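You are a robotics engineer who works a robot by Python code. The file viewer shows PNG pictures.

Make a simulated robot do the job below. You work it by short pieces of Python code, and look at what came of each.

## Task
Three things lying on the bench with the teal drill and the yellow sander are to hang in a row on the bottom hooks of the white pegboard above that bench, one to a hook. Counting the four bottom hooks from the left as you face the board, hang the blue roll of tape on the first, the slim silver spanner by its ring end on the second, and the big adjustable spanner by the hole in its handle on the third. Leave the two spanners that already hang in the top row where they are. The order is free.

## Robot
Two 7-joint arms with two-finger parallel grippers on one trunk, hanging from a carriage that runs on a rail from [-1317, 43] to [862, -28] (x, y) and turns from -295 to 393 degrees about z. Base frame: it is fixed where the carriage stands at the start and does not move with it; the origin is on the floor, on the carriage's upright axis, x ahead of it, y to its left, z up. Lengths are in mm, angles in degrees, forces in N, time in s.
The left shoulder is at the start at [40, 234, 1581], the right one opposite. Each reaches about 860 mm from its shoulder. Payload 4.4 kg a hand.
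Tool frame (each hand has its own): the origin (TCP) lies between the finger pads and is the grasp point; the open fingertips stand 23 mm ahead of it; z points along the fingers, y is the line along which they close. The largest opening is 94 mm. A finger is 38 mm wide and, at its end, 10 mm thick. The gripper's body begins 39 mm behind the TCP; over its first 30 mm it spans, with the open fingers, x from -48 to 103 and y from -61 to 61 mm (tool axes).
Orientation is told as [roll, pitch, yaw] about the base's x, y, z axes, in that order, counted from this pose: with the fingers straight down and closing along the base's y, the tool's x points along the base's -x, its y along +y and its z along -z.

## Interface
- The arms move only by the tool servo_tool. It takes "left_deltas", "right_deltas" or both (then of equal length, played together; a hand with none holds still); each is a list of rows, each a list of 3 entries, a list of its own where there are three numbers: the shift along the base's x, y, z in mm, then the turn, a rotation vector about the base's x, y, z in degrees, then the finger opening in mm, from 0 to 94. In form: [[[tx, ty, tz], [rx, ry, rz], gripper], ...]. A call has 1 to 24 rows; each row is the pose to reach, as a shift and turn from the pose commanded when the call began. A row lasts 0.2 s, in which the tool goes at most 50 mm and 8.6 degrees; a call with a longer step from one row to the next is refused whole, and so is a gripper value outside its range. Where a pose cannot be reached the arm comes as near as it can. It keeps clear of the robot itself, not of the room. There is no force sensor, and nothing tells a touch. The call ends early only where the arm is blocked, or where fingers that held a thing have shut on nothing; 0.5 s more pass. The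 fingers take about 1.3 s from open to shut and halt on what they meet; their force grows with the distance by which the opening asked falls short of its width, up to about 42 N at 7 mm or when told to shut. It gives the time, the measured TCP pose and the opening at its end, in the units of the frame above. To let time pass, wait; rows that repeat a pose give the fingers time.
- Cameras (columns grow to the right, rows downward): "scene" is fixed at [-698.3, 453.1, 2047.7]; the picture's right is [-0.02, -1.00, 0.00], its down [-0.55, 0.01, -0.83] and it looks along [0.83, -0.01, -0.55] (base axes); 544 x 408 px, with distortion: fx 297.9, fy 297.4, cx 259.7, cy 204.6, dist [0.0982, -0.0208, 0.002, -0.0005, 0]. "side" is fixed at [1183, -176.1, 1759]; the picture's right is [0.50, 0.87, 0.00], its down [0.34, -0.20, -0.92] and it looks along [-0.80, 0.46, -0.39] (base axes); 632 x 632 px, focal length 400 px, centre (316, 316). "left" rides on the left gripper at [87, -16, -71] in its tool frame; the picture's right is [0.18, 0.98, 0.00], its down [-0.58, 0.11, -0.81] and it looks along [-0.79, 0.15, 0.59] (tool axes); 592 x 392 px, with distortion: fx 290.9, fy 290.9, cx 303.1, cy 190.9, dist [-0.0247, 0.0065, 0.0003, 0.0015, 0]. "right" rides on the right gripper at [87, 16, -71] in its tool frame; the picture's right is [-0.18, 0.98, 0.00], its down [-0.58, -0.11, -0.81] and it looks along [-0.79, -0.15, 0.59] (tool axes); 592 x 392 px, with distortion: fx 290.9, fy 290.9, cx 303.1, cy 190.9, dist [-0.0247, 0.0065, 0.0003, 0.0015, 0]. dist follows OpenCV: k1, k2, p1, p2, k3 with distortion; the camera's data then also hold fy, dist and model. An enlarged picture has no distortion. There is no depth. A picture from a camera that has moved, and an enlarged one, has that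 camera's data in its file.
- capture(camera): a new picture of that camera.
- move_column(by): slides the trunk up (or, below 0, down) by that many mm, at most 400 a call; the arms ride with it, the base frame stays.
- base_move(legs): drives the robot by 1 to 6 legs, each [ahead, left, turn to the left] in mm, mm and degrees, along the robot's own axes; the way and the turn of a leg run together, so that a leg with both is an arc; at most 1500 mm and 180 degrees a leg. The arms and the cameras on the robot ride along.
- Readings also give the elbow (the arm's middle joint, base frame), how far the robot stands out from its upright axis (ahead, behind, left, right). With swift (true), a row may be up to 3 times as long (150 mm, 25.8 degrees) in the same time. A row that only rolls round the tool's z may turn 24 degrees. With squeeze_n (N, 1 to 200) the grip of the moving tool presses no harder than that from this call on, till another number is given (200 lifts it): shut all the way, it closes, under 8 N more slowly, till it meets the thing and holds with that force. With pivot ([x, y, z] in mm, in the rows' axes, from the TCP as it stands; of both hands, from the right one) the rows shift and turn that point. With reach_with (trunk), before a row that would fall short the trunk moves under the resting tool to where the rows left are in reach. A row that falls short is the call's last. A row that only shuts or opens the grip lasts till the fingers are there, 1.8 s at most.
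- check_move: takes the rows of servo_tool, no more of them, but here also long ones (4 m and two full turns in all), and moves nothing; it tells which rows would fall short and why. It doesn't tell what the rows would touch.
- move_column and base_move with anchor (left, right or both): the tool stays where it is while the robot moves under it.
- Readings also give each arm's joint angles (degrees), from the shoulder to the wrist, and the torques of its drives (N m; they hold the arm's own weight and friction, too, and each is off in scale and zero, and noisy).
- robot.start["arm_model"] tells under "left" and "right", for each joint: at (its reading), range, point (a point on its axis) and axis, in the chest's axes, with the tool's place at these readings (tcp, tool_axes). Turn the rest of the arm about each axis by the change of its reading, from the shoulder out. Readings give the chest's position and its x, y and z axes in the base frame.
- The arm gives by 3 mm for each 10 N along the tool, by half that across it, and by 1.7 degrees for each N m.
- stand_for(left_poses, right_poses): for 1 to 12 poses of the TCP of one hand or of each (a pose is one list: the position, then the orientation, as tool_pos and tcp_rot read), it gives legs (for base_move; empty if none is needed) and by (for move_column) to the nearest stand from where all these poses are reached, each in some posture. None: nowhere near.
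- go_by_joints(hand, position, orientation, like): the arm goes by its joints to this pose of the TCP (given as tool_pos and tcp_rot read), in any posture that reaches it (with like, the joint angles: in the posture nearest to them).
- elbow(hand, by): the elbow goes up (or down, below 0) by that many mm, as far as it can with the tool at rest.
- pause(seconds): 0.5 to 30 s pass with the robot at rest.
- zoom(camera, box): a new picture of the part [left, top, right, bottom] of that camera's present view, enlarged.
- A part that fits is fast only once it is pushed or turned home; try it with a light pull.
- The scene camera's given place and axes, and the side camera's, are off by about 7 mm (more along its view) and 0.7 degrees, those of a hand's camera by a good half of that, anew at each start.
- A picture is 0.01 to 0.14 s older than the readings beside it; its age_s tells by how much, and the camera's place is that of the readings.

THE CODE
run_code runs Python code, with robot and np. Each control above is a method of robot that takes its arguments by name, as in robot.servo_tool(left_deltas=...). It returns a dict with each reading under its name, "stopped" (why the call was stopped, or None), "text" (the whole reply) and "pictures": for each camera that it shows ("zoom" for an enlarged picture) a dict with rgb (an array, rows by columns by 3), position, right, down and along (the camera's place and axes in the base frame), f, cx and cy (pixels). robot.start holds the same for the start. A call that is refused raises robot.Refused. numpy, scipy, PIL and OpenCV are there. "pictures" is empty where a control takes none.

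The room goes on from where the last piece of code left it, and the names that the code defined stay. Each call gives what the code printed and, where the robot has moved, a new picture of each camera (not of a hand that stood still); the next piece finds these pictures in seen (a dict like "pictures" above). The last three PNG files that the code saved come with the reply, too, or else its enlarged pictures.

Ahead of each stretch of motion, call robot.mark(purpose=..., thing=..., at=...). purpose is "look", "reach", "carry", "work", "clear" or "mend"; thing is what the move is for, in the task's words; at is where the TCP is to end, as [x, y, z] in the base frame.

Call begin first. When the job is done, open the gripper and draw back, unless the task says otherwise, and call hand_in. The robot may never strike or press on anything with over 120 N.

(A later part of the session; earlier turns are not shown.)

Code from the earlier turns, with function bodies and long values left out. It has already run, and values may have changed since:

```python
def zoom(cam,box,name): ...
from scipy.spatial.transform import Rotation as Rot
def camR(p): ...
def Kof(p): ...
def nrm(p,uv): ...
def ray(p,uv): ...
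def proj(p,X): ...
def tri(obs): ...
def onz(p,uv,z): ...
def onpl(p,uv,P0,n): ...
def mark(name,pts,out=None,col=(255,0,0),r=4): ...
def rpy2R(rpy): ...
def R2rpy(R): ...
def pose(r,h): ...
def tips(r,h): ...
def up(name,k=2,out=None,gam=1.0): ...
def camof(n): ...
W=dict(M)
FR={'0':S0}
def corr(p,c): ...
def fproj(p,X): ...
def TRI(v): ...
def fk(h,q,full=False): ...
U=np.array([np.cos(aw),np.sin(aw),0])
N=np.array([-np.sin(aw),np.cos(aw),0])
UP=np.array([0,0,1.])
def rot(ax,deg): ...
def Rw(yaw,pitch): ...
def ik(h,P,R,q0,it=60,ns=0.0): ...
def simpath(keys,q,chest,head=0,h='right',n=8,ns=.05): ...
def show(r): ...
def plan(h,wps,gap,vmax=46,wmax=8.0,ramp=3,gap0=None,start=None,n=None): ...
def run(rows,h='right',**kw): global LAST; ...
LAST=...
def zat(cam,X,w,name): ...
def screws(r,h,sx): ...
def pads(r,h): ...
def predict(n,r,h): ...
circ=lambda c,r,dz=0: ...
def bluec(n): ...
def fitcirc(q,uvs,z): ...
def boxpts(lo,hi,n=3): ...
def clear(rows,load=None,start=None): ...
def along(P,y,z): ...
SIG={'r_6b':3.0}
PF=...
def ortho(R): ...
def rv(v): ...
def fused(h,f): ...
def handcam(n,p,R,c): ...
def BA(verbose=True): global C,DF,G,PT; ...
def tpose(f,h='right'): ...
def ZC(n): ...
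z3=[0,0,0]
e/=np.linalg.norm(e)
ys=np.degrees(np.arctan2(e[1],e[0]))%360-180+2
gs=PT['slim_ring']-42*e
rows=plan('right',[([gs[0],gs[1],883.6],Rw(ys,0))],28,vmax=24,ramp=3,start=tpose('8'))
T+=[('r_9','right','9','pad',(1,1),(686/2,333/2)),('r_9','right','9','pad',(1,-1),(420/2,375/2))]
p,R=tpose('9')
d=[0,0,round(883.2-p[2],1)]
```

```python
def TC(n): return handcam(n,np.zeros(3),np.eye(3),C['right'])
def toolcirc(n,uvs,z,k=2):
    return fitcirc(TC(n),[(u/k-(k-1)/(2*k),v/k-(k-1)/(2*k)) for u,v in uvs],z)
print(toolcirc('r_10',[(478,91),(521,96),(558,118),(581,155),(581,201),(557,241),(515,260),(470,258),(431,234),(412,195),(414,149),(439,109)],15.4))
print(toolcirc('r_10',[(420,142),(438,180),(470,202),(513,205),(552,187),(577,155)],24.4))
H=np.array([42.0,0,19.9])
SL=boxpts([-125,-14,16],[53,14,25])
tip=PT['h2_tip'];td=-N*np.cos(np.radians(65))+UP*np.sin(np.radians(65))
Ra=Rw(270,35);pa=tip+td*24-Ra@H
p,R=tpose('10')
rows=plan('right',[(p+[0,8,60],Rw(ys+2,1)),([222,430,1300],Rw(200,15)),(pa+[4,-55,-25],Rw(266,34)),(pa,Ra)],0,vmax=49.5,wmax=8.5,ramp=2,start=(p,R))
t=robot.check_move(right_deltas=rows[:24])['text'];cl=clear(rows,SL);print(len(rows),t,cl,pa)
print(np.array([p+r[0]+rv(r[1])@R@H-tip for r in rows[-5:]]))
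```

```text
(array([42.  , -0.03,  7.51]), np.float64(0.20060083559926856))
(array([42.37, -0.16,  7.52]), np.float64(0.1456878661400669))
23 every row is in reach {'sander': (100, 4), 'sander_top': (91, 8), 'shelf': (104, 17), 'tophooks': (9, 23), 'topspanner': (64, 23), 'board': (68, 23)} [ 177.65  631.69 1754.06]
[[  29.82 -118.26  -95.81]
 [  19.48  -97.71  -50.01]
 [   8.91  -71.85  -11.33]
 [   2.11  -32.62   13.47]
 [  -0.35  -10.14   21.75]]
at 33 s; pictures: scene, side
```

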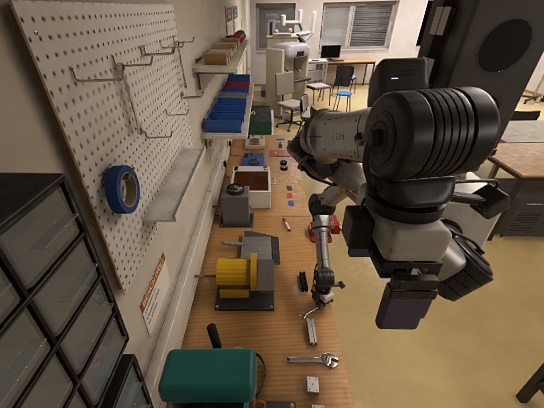

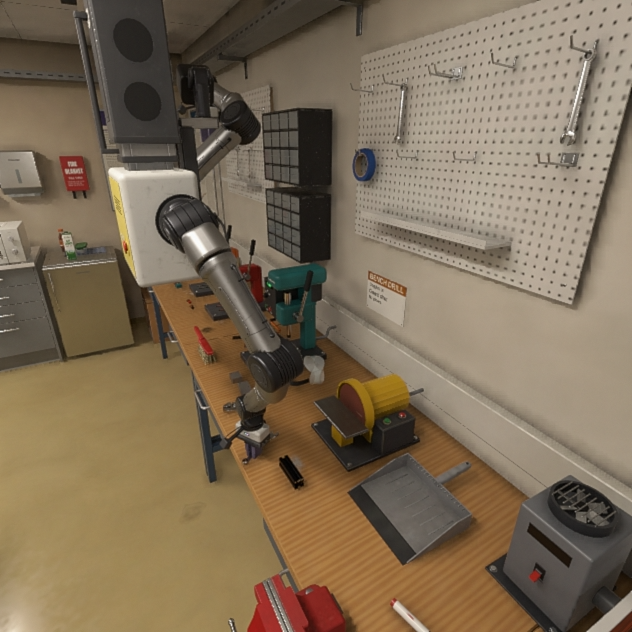

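```python
H=np.array([42.2,-0.1,19.9]);Ra=Rw(270,40);pa=tip+td*22-Ra@H
rows=plan('right',[(p+[0,8,60],Rw(ys+2,1)),([222,430,1300],Rw(200,17)),(pa+[4,-55,-20],Rw(266,39)),(pa,Ra)],0,vmax=49.5,wmax=8.5,ramp=2,start=(p,R),n=24)
t=robot.check_move(right_deltas=rows[:24])['text'];print(len(rows),t,clear(rows,SL))
if t=='every row is in reach':
    robot.mark(purpose='carry',thing='slim silver spanner',at=[181,712,1673])
    run(rows)
def look(f,X,ws=50,wc=44):
    FR[f]=LAST;zoom('right',[180,0,400,146],'r_'+f);PF['r_'+f]=f;up('r_'+f,2,gam=.8)
    zat('side',X,ws,'s_'+f);up('s_'+f,1,gam=.8);zat('scene',X,wc,'c_'+f);up('c_'+f,2,gam=.7)
look('11',tip+[0,-45,35],72,64)
predict('s_11',LAST,'right');predict('c_11',LAST,'right');print(proj(ZC('r_11'),[PT['h2_tip'],PT['h2_bend']])*2)
```

```text
24 every row is in reach {'sander': (99, 4), 'sander_top': (90, 8), 'shelf': (104, 18), 'tophooks': (13, 24), 'topspanner': (64, 24), 'board': (73, 24)}
stopped None t 39.3
  right_tool_pos [178.2, 635.9, 1748.7]
  right_tcp_rot [-0.2, 39.8, -92.4]
  right_finger_gap 12.2
  right_joint angles [120.9, 30.8, -90.6, 80.6, 82.5, -84.6, -128.3]
  right_joint torques [21.56, -1.34, 8.07, -2.73, -0.59, 0.52, 0.08]
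  right_elbow [399.7, 325.6, 1753.8]
  robot x, y, heading [-1.5, 0.9, 89.6]
  chest position [1.3, -0.1, 1581.4]
s_11 screw+ [[206.4, 224.4], [237.4, 223.0], [315.9, 219.3], [349.7, 217.7]] screw- [[102.2, 332.8], [132.0, 332.7], [207.5, 332.4], [240.0, 332.2]] pads {(1, 1): [372.0, 416.1], (1, -1): [346.4, 415.4], (-1, 1): [298.9, 492.9], (-1, -1): [274.0, 491.5]}
c_11 screw+ [[284.2, 156.1], [296.1, 140.4], [323.4, 104.6], [334.0, 90.8]] screw- [[420.5, 259.5], [429.8, 242.4], [451.1, 203.1], [459.4, 187.9]] pads {(1, 1): [223.0, 288.9], (1, -1): [213.2, 302.5], (-1, 1): [313.2, 354.9], (-1, -1): [304.7, 369.1]}
[[609.24 192.38]
 [635.19 136.45]]
at 39 s; pictures: scene, right, side, r_11.png, s_11.png, c_11.png
```

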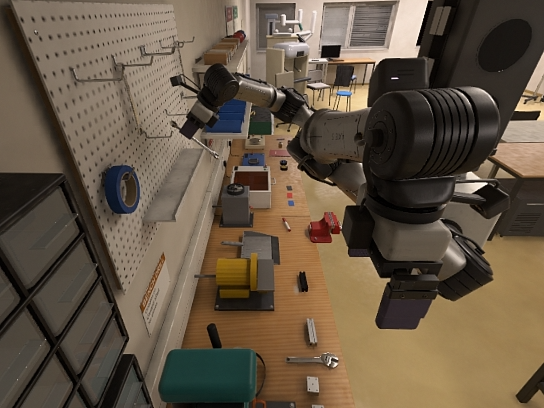

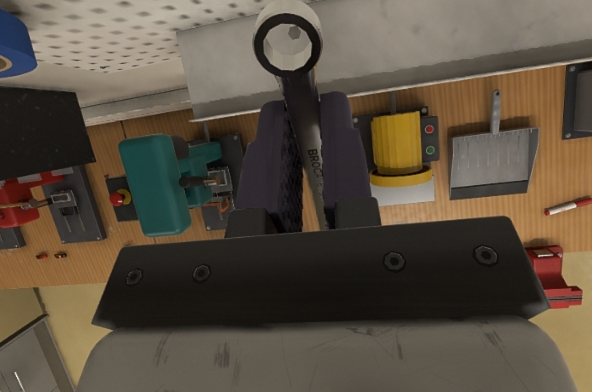

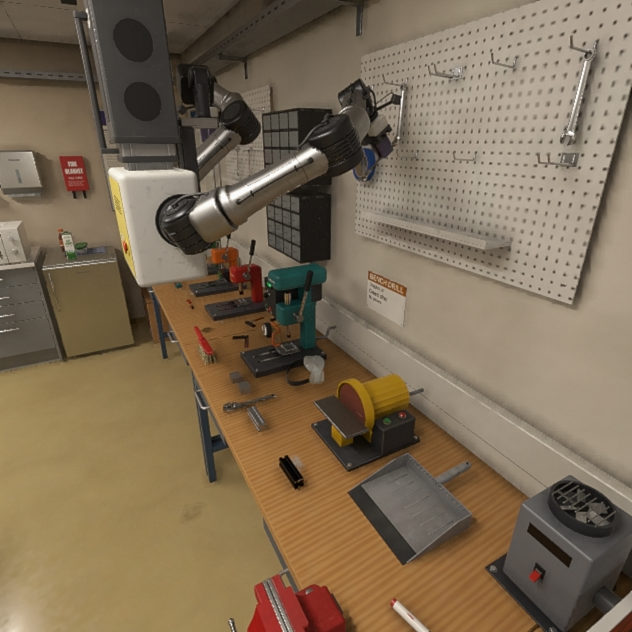

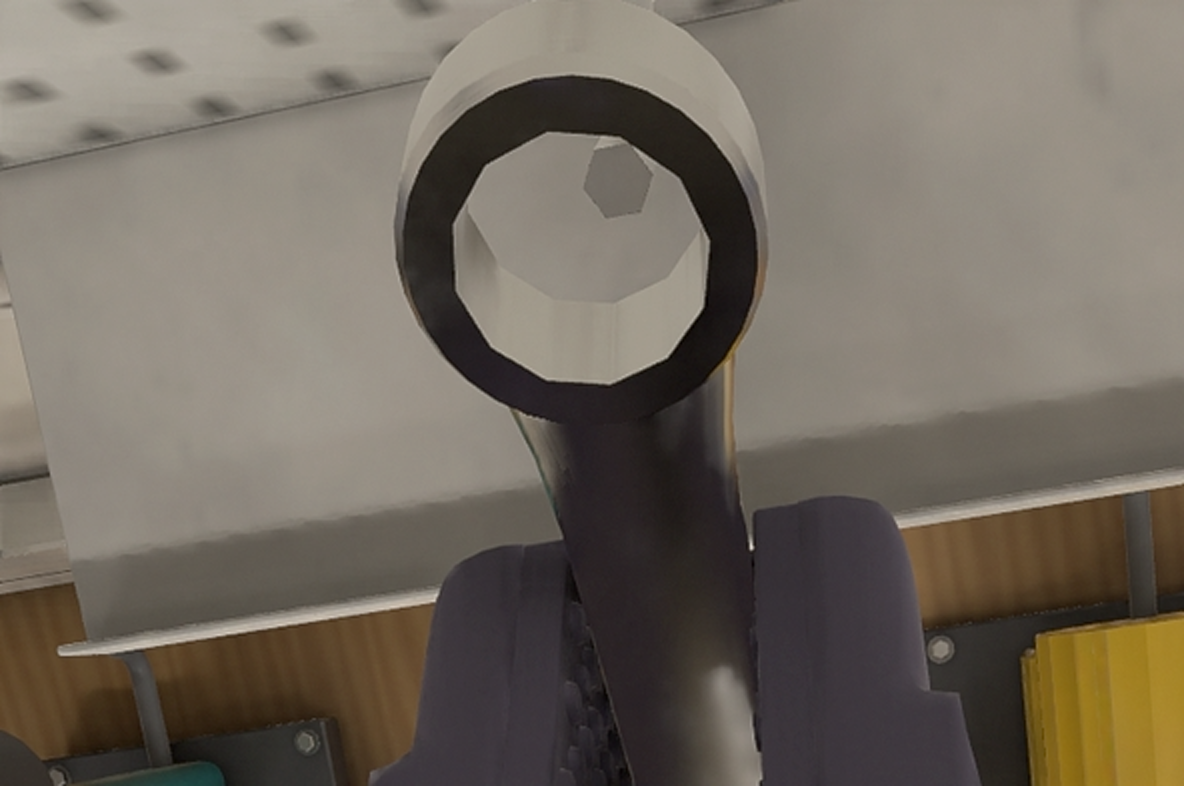

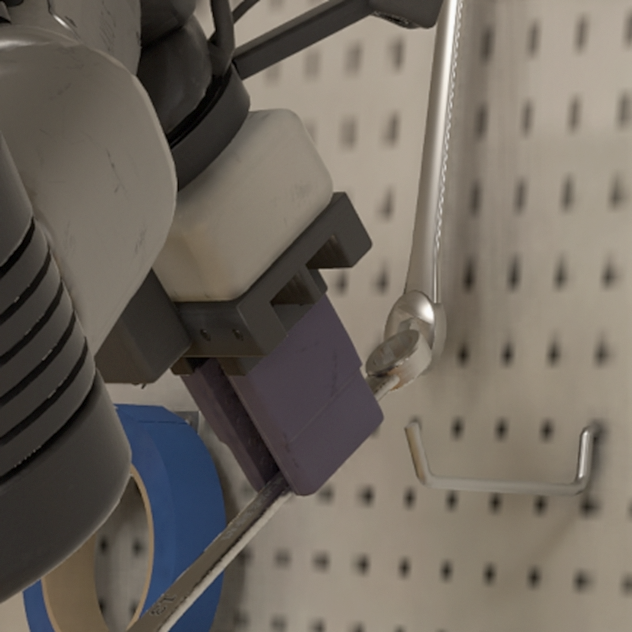

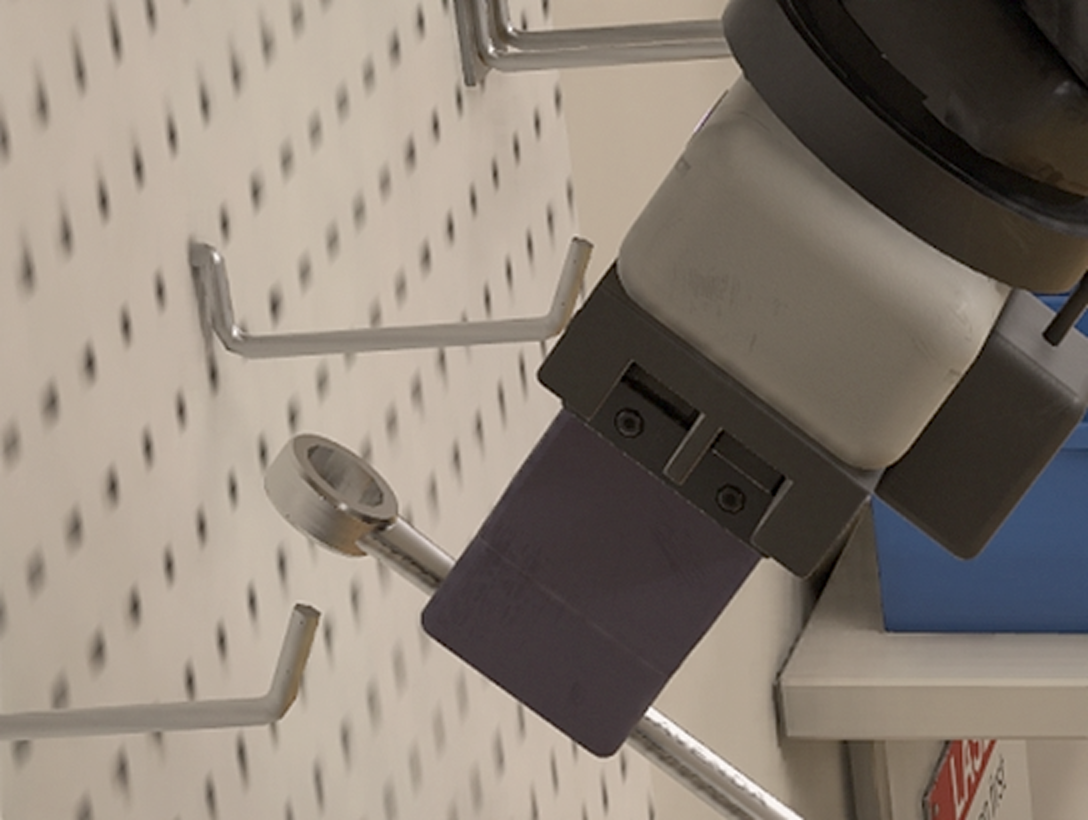

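```python
def h2_(uv): return (uv[0]/2-.25,uv[1]/2-.25)
SIG['r_11']=2.0
W['h2_tip']=W['h2_tip']+[('r_11',h2_((618,181))),('c_11',h2_((307.5,609))),('s_11',(412,425))]
W['ring11']=[('r_11',h2_((582,257))),('c_11',h2_((345,477))),('s_11',(393,351))]
W['shelf_lip0']=[('r_11',h2_((59,650))),('c_sh0',(427,194))]
T+=[('s_11','right','11','screw',(-1,2),(206,334.5)),('s_11','right','11','screw',(-1,3),(238.5,334.5))]
BA(False);p,R=tpose('11');print(p,R2rpy(R))
for k in['h2_tip','h2_bend','h2_root','ring11','shelf_lip0','shelf_lip','shelf_back','h3_tip','h3_bend','h3_root']:print(k,PT[k])
print('ring top in tool',R.T@(PT['ring11']-p))
tn=np.cross(td,U);tn*=np.sign(tn[1])
def rel(X,o): d=X-o;return np.array([d@U,d@tn,d@td])
print('ring mid vs tip (U,normal,along)',rel(p+R@H,PT['h2_tip']),'bend',rel(PT['h2_bend'],PT['h2_tip']))
zoom('right',[0,0,592,392],'r_11w');PF['r_11w']='11';up('r_11w',2)
```

```text
cost 35.8 G [ 26.28  21.62  39.43 -48.11  18.58   0.97  23.03]
[ 178.11  635.35 1748.16] [ -0.19  39.81 -92.4 ]
h2_tip [ 180.1   687.86 1740.  ]
h2_bend [ 180.44  696.31 1721.75]
h2_root [ 182.76  764.82 1717.73]
ring11 [ 179.82  677.88 1763.28]
shelf_lip0 [  24.15  678.74 1540.89]
shelf_lip [ 563.23  661.43 1541.9 ]
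shelf_back [ 566.28  758.58 1527.67]
h3_tip [ 408.38  680.44 1739.85]
h3_bend [ 408.77  688.85 1722.  ]
h3_root [ 411.77  757.9  1718.13]
ring top in tool [42.38 -0.02 15.63]
ring mid vs tip (U,normal,along) [-0.01  1.71 21.15] bend [  0.04  -0.06 -20.11]
at 39 s; pictures: r_11w.png
```

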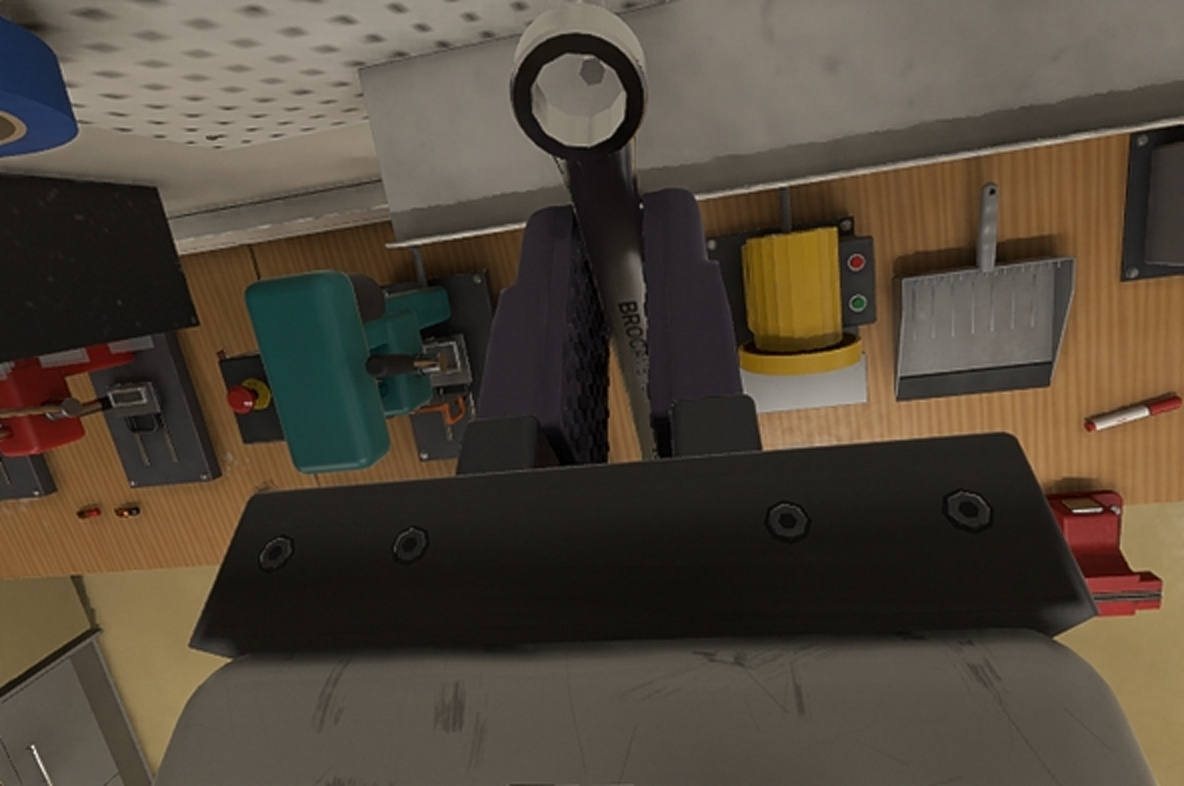

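```python
def holerows(keys,H,start,gap=0,Rf=lambda pitch:Rw(270,pitch)):
    p0,Rs=start;rows=[]
    for X,pitch in keys:
        Rk=Rf(pitch);rows.append([[round(float(a),2) for a in X-Rk@H-p0],[round(float(a),3) for a in Rot.from_matrix(Rk@Rs.T).as_rotvec(degrees=True)],gap])
    return rows
tip,bend,root=PT['h2_tip'],PT['h2_bend'],PT['h2_root']
keys=[(tip+td*s,pt) for s,pt in[(15,40),(7,40),(1,40),(-4,41),(-9,44),(-13,47)]]
st=(p-tn*0.6,R)
rows=holerows(keys,H,st);CMD=(st[0]+rows[-1][0],rv(rows[-1][1])@st[1])
run(rows)
look('12',bend+[0,0,0],48,40)
p,R=tpose('12');print(rel(p+R@H,tip),p-CMD[0])
```

```text
stopped None t 41.5
  right_tool_pos [178.3, 647.7, 1712.0]
  right_tcp_rot [0.2, 47.1, -91.6]
  right_finger_gap 12.2
  right_joint angles [117.4, 33.6, -92.1, 87.5, 73.2, -77.6, -122.8]
  right_joint torques [22.1, -2.2, 8.81, -3.0, -0.55, 0.38, -0.07]
  right_elbow [418.5, 331.0, 1732.7]
  robot x, y, heading [-1.5, 0.9, 89.6]
  chest position [1.3, 0.0, 1581.4]
[ -0.75  -2.08 -12.02] [-0.63 -2.27 -0.02]
at 42 s; pictures: scene, right, side, r_12.png, s_12.png, c_12.png
```

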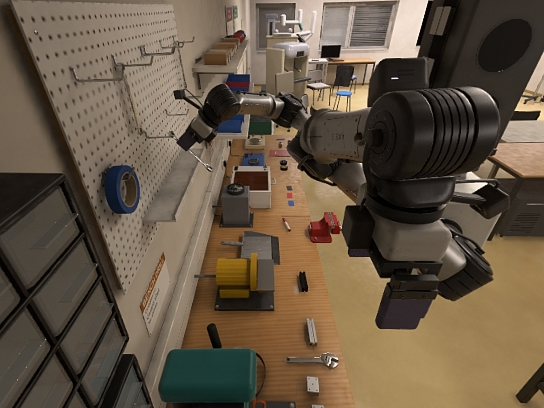

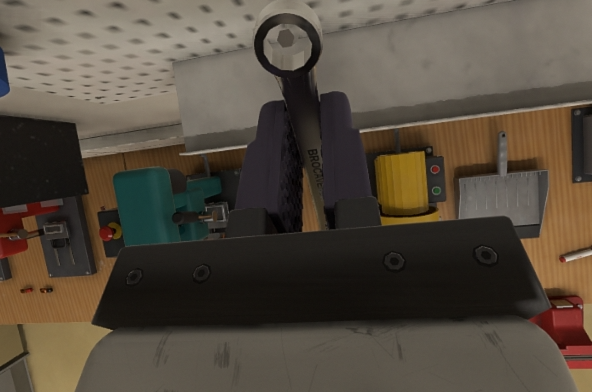

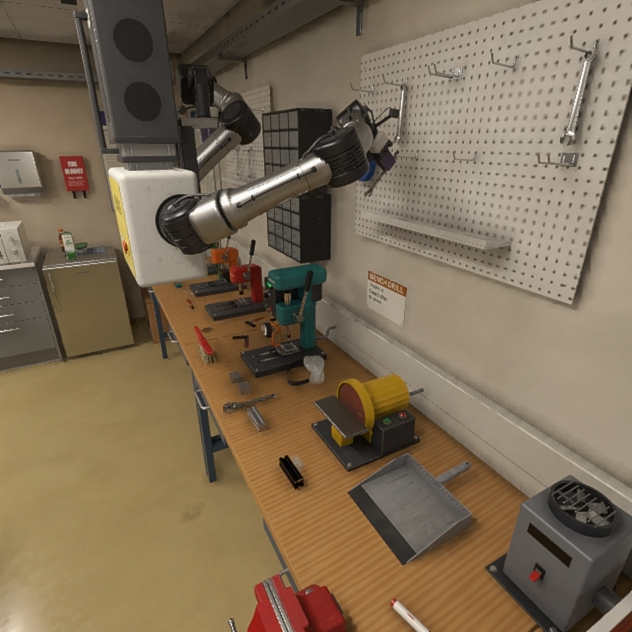

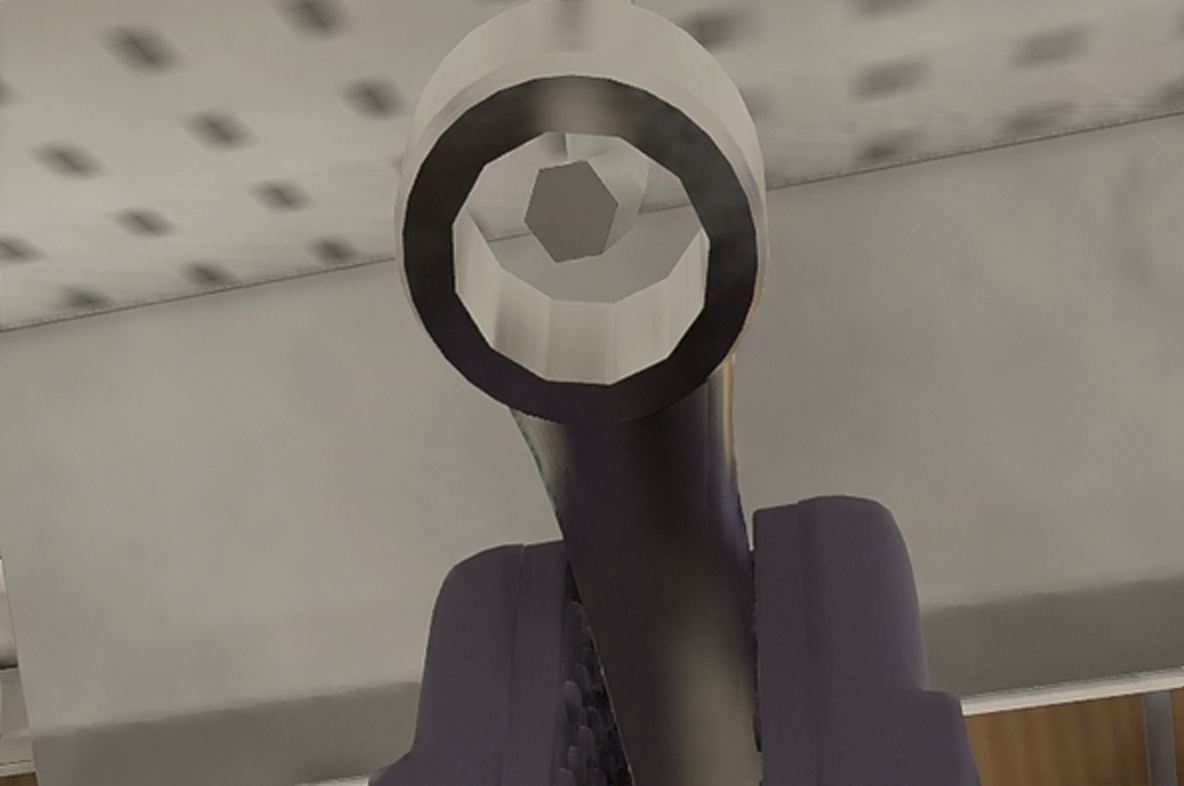

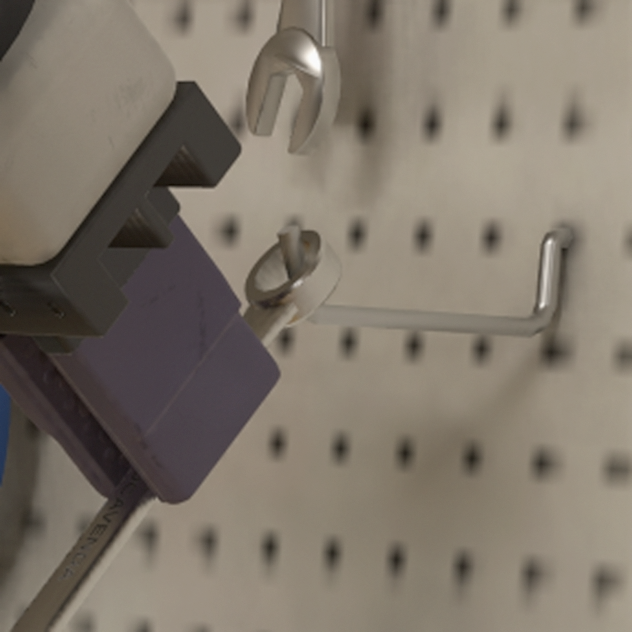

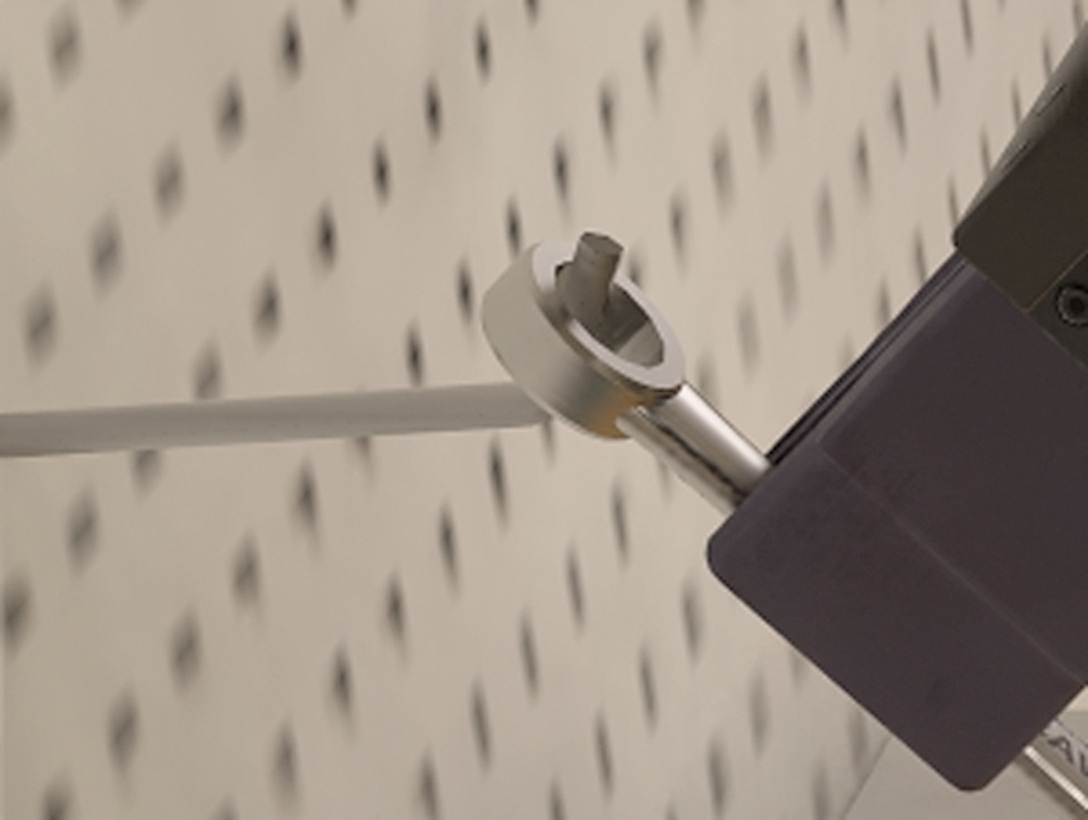

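```python
X,er=TRI([('c_12',h2_((608,314))),('s_12',(284,264))]);print(X,er,rel(X+R[:,2]*4.4,tip))
sd=(root-bend)/np.linalg.norm(root-bend)
st=(CMD[0]+[-.4,-1.0,0],CMD[1])
keys=[(tip-td*16.5+tn*.3,51),(bend+[0,.6,.9],56),(bend+sd*4+UP*.4,62),(bend+sd*9,69),(bend+sd*15,76),(bend+sd*22,83),(bend+sd*28-UP*1,88),(bend+sd*31-UP*2.5,90)]
rows=holerows(keys,H,st);CMD=(st[0]+rows[-1][0],rv(rows[-1][1])@st[1])
print(robot.check_move(right_deltas=rows)['text'],clear(rows,SL))
run(rows)
look('13',bend+[0,25,-5],48,40)
p,R=tpose('13');print(p+R@H-(bend+sd*31),p-CMD[0])
```

```text
[ 179.    688.26 1732.32] [0.2, 0.2] [ -1.12  -1.27 -11.19]
every row is in reach {'shelf': (6, 8), 'tophooks': (55, 1), 'topspanner': (51, 7), 'board': (30, 8)}
stopped None t 43.6
  right_tool_pos [180.5, 707.1, 1675.6]
  right_tcp_rot [95.9, 89.6, 4.2]
  right_finger_gap 12.2
  right_joint angles [105.3, 36.5, -97.0, 95.5, 13.0, -60.0, -91.5]
  right_joint torques [22.61, -0.59, 9.79, -1.48, -1.0, 0.12, -0.07]
  right_elbow [434.6, 348.4, 1664.0]
  robot x, y, heading [-1.5, 0.9, 89.6]
  chest position [-0.2, 1.0, 1582.6]
[-0.46 -0.41 -2.11] [-0.19 -0.42  0.4 ]
at 44 s; pictures: scene, right, side, r_13.png, s_13.png, c_13.png
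```

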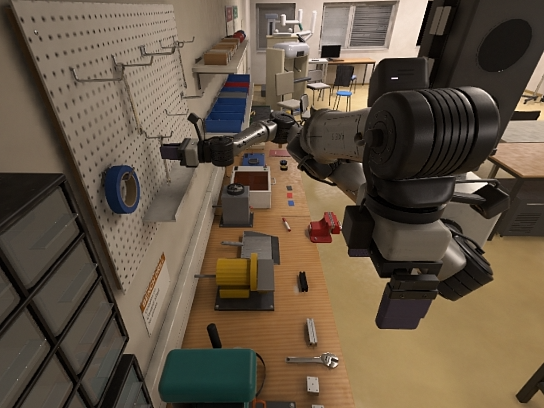

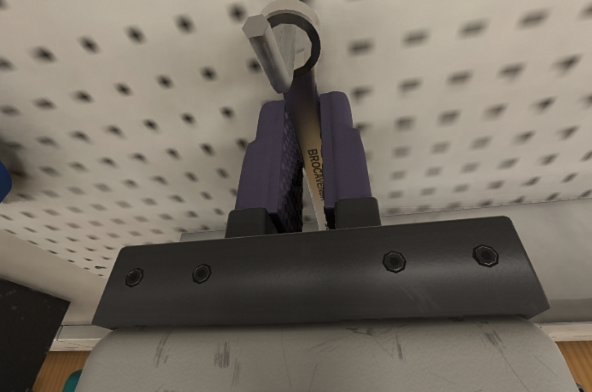

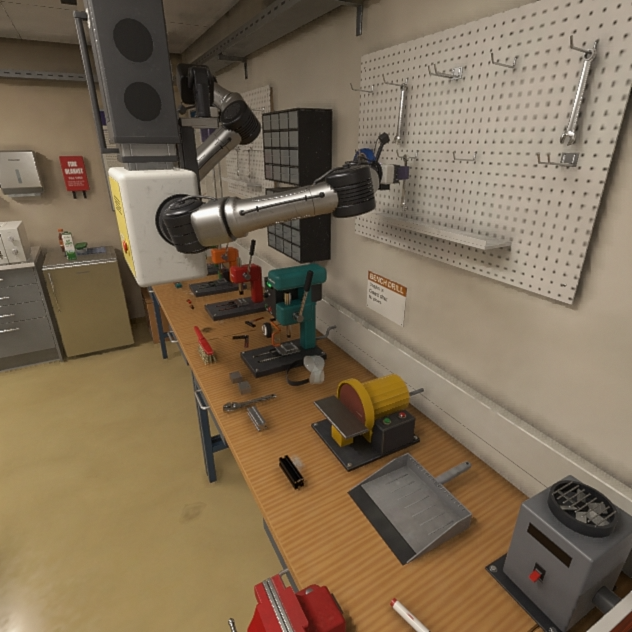

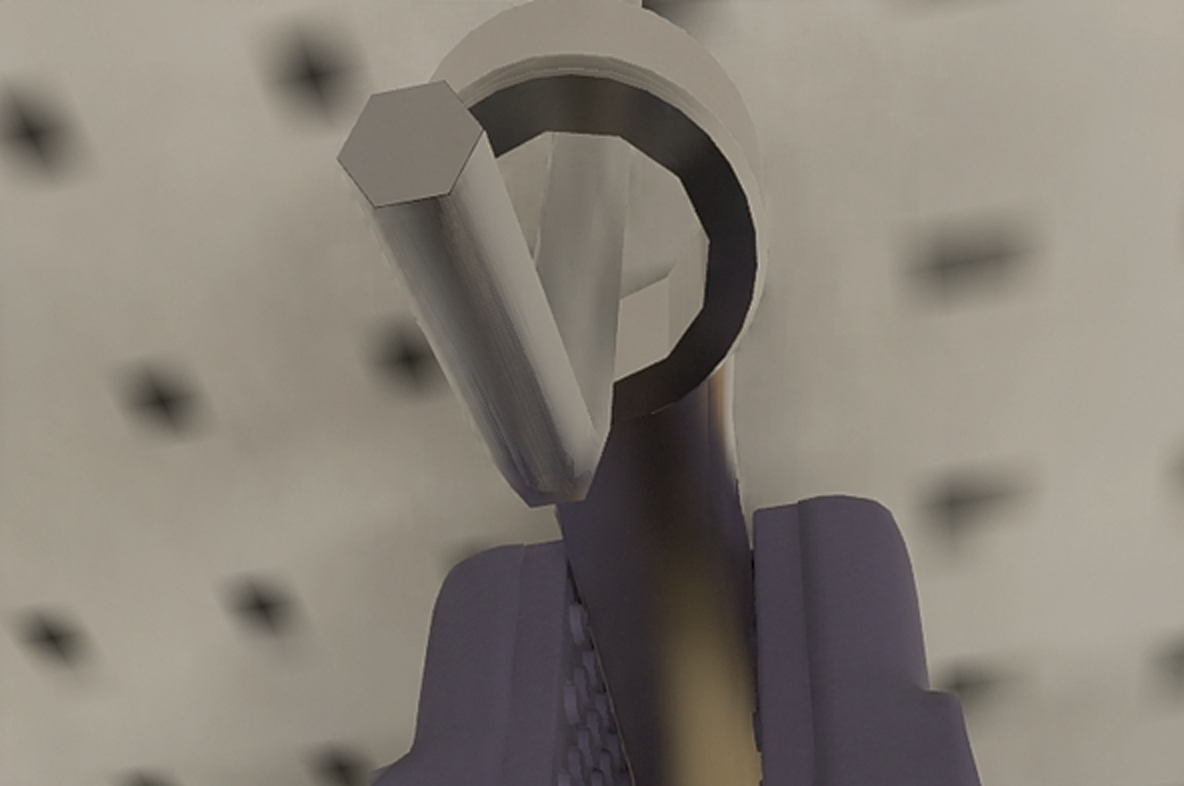

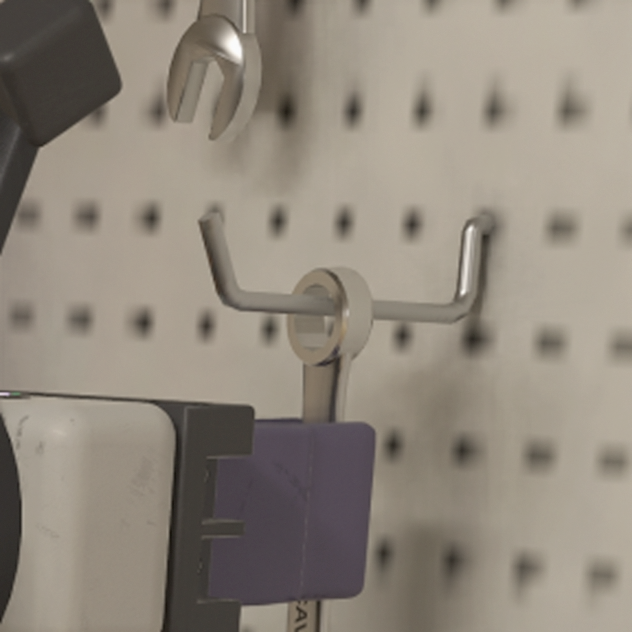

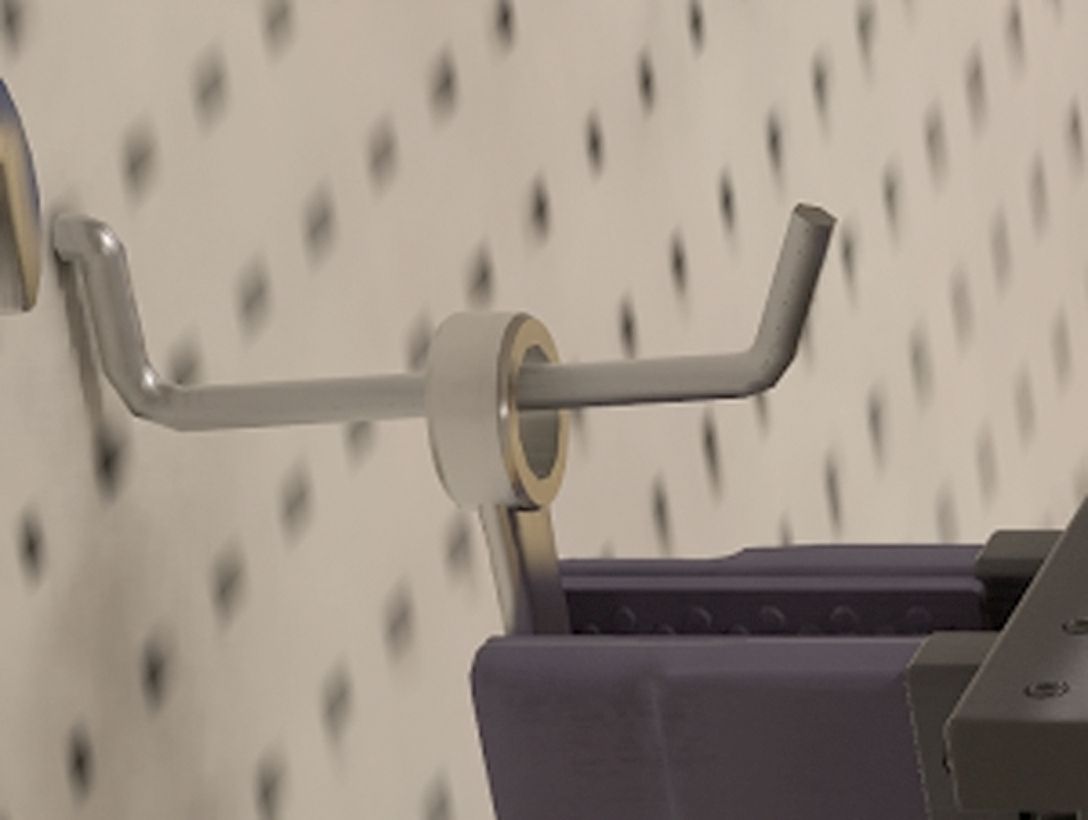

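```python
zoom('right',[120,180,260,273],'r_13b');PF['r_13b']='13';up('r_13b',1,gam=.8)
run([[[0,0,-2],z3,0]])
robot.mark(purpose='clear',thing='slim silver spanner',at=[178,640,1672])
run([[z3,z3,36]])
zat('side',bend+[0,25,-90],110,'s_14');zat('scene',bend+[0,25,-90],100,'c_14');
```

```text
stopped None t 44.2
  right_tool_pos [180.3, 706.4, 1673.8]
  right_tcp_rot [100.1, 89.7, 8.0]
  right_finger_gap 12.2
  right_joint angles [105.2, 36.7, -97.0, 95.7, 12.8, -60.1, -91.4]
  right_joint torques [20.71, -1.74, 9.13, -1.83, -0.67, 0.26, -0.01]
  right_elbow [435.7, 348.9, 1661.3]
  robot x, y, heading [-1.5, 0.9, 89.6]
  chest position [-0.2, 1.1, 1582.6]
stopped None t 44.9
  right_tool_pos [180.1, 705.9, 1673.1]
  right_tcp_rot [105.0, 89.7, 13.0]
  right_finger_gap 36.2
  right_joint angles [105.1, 36.7, -97.0, 95.8, 12.6, -60.1, -91.3]
  right_joint torques [22.88, -1.72, 9.75, -2.38, -0.76, 0.03, -0.03]
  right_elbow [436.7, 347.7, 1659.1]
  robot x, y, heading [-1.5, 0.9, 89.6]
  chest position [-0.3, 1.0, 1582.5]
at 45 s; pictures: scene, right, side, r_13b.png, s_14.png, c_14.png
```

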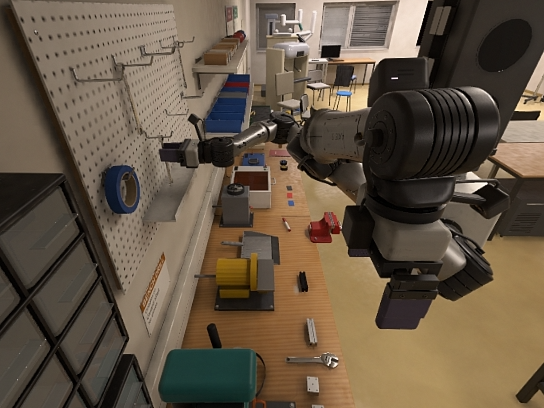

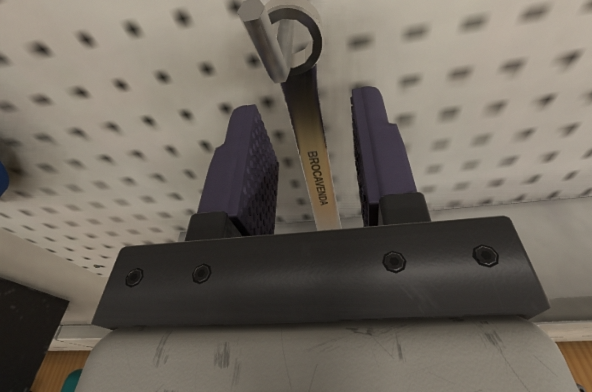

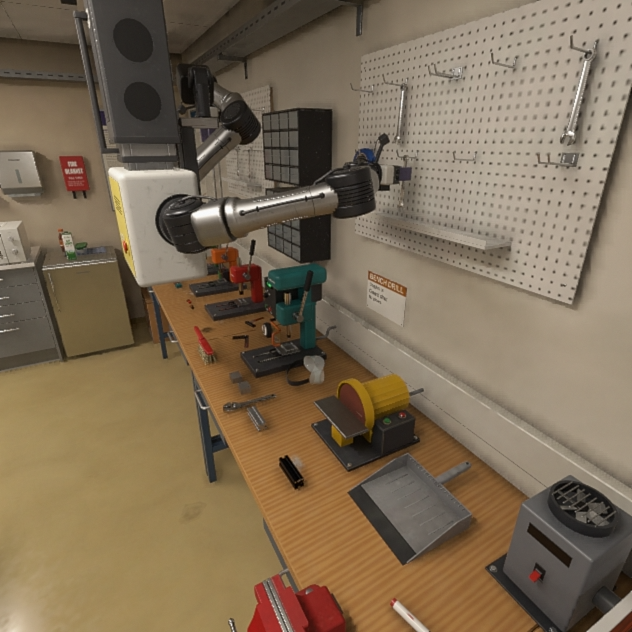

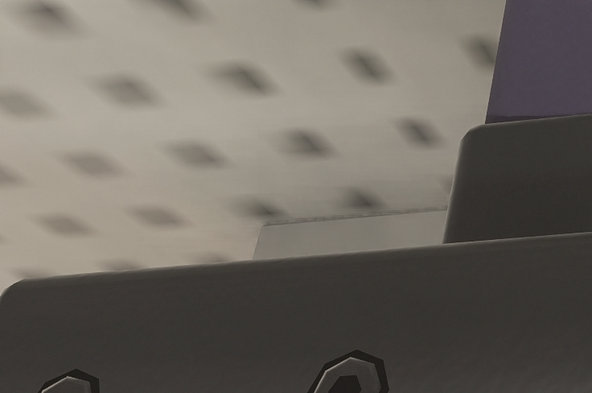

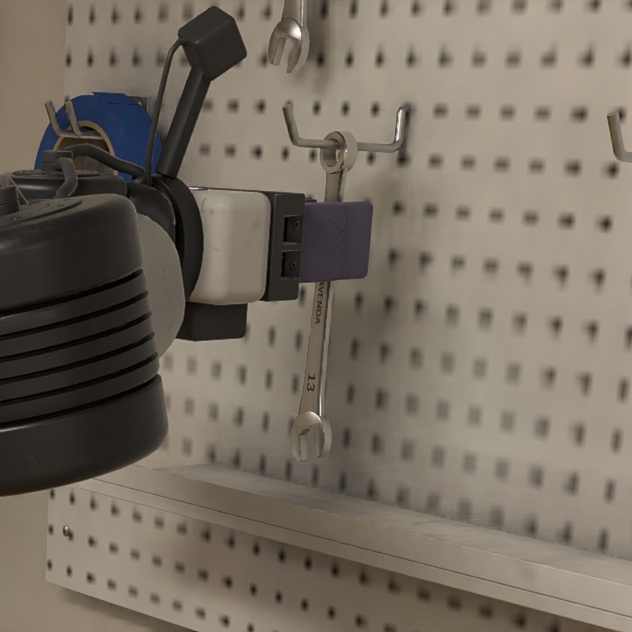

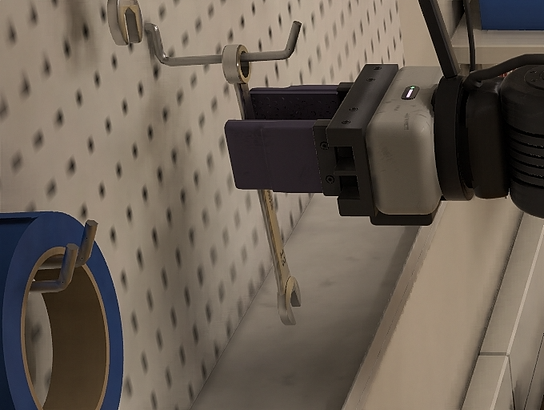

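```python
print('shelf back',*TRI([('r_13b',(263,224)),('r_11w',h2_((359,69))),('c_sh0',(82,235))]))
zoom('scene',[282,340,342,385],'c_adj3');up('c_adj3',2)
for uv in[(120,159.5),(120,189),(200,159),(200,189),(280,158),(280,192)]: print(uv,onz(ZC('c_adj'),uv,868))
ah=PT['adj_hole'];print(ah)
m=(onz(ZC('c_adj'),(280,158),869)+onz(ZC('c_adj'),(280,192),869))/2
ea=ah-m;ea[2]=0;ea/=np.linalg.norm(ea);ya=np.degrees(np.arctan2(ea[1],ea[0]))+180+2;ga=ah-92*ea;print(ya,ga)
p,R=pose(LAST,'right')
rows=plan('right',[(p-N*60,R),(p-N*105+[-5,0,-25],Rw(270,85)),([85,430,1310],Rw(270,35)),([ga[0]+8,ga[1]+18,1000],Rw(ya,2)),([ga[0],ga[1],940],Rw(ya,0))],40,vmax=49.5,ramp=2)
t=robot.check_move(right_deltas=rows[:24])['text'];cl=clear(rows);print(len(rows),t,cl);print(np.array([r[0] for r in rows[:4]]))
```

```text
shelf back [  27.82  775.6  1526.65] [0.3, 0.2, 0.5]
(120, 159.5) [ -5.38 305.11 868.  ]
(120, 189) [-23.05 307.09 868.  ]
(200, 159) [ -6.16 258.26 868.  ]
(200, 189) [-24.12 260.84 868.  ]
(280, 158) [ -6.64 211.34 868.  ]
(280, 192) [-26.96 214.93 868.  ]
[-13.43 323.21 867.67]
269.94495554473417 [-16.73 231.27 867.67]
20 every row is in reach {'drill': (122, 15), 'shelf': (81, 1), 'tophooks': (127, 1), 'topspanner': (72, 1), 'board': (57, 1)}
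[[  -0.41  -24.71    0.  ]
 [  -3.32  -73.6    -3.06]
 [ -10.54 -112.49  -32.22]
 [ -20.08 -143.04  -69.78]]
at 45 s; pictures: scene, side, c_adj3.png
```

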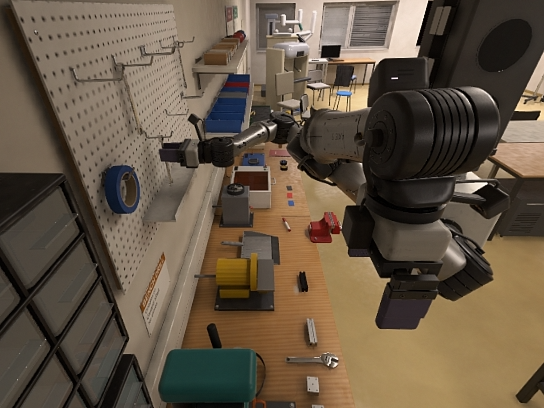

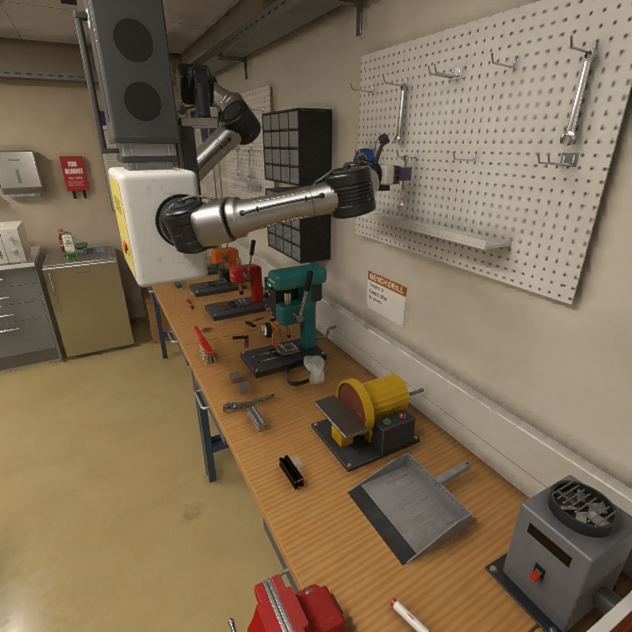

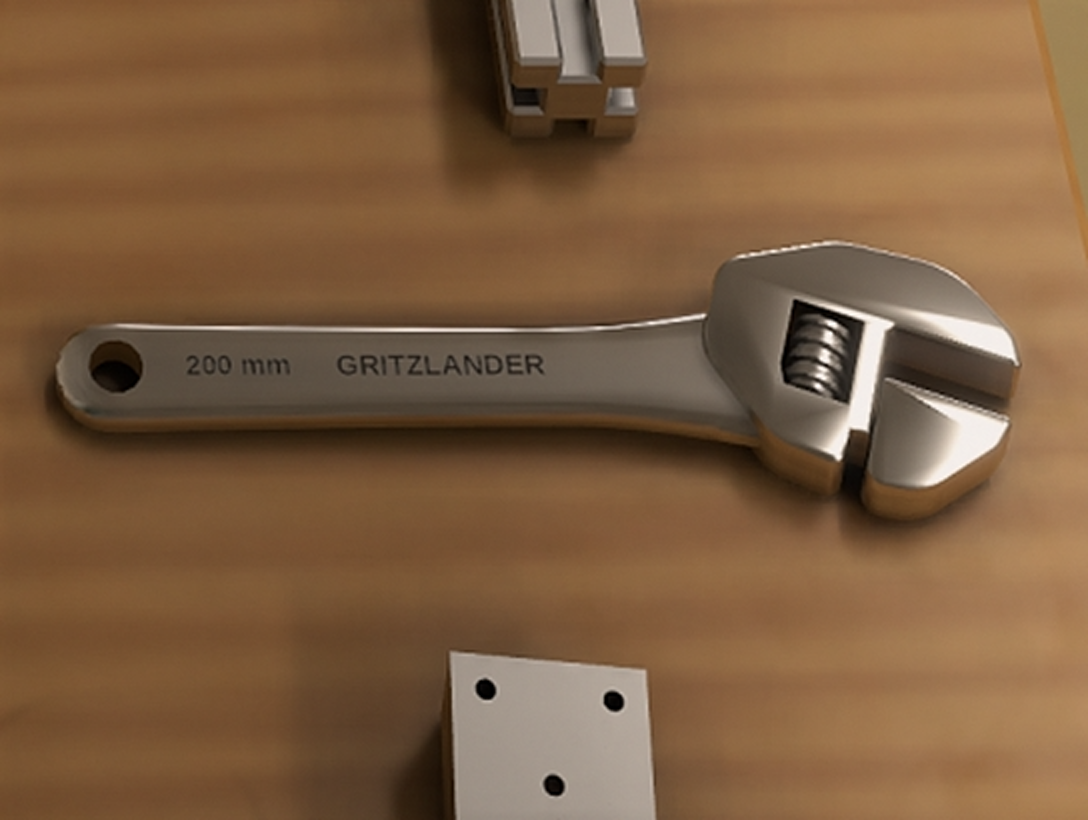

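```python
ga=ah-82*ea
rows=plan('right',[(p-N*60,R),(p-N*105+[-5,0,-25],Rw(270,85)),([85,430,1310],Rw(270,35)),([ga[0]+8,ga[1]+18,1000],Rw(ya,2)),([ga[0],ga[1],935],Rw(ya,0))],36,vmax=49.5,ramp=2)
def tail(rows,i):
    b=rows[i-1];return [[list(np.array(r[0])-b[0]),list((Rot.from_rotvec(r[1],degrees=True)*Rot.from_rotvec(b[1],degrees=True).inv()).as_rotvec(degrees=True)),r[2]] for r in rows[i:]]
run(rows[:2])
robot.mark(purpose='reach',thing='big adjustable spanner',at=[round(ga[0]),round(ga[1]),883])
run(tail(rows,2))
FR['15']=LAST;p,R=pose(LAST,'right')
zat('side',p+[0,0,-30],90,'s_15');zat('scene',p+[0,-10,-30],80,'c_15');up('c_15',2,gam=.7);zoom('right',[120,0,500,252],'r_15');PF['r_15']='15';up('r_15',2)
predict('s_15',LAST,'right');predict('c_15',LAST,'right')
```

```text
stopped None t 45.8
  right_tool_pos [179.2, 630.8, 1672.1]
  right_tcp_rot [14.6, 88.6, -77.3]
  right_finger_gap 36.2
  right_joint angles [107.8, 42.4, -97.1, 112.2, 15.4, -70.6, -90.5]
  right_joint torques [19.62, -1.54, 9.61, -2.37, -0.87, -0.01, 0.0]
  right_elbow [466.1, 320.4, 1669.3]
  robot x, y, heading [-1.5, 0.9, 89.6]
  chest position [-0.4, 1.1, 1582.4]
stopped None t 49.9
  right_tool_pos [-18.4, 244.0, 932.9]
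  right_tcp_rot [-0.2, -0.1, -92.1]
  right_finger_gap 36.2
  right_joint angles [40.6, 5.9, -117.9, 78.1, 39.1, -58.3, -77.7]
  right_joint torques [11.98, -3.39, 4.94, 4.98, 0.0, -0.08, 0.02]
  right_elbow [248.8, 271.7, 1287.0]
  robot x, y, heading [-1.5, 0.9, 89.6]
  chest position [-0.3, -1.2, 1579.7]
s_15 screw+ [[331.6, 141.9], [343.2, 157.3], [372.1, 195.9], [384.4, 212.4]] screw- [[237.3, 166.0], [248.1, 181.9], [275.2, 221.7], [286.8, 238.7]] pads {(1, 1): [363.9, 312.4], (1, -1): [339.0, 276.5], (-1, 1): [296.9, 331.5], (-1, -1): [273.0, 294.8]}
c_15 screw+ [[224.0, 195.4], [220.4, 164.3], [212.1, 92.1], [208.8, 63.6]] screw- [[322.2, 196.5], [317.3, 165.4], [306.0, 93.1], [301.5, 64.6]] pads {(1, 1): [217.0, 170.5], (1, -1): [224.2, 234.2], (-1, 1): [281.3, 171.3], (-1, -1): [290.3, 235.0]}
at 50 s; pictures: scene, right, side, s_15.png, c_15.png, r_15.png
```

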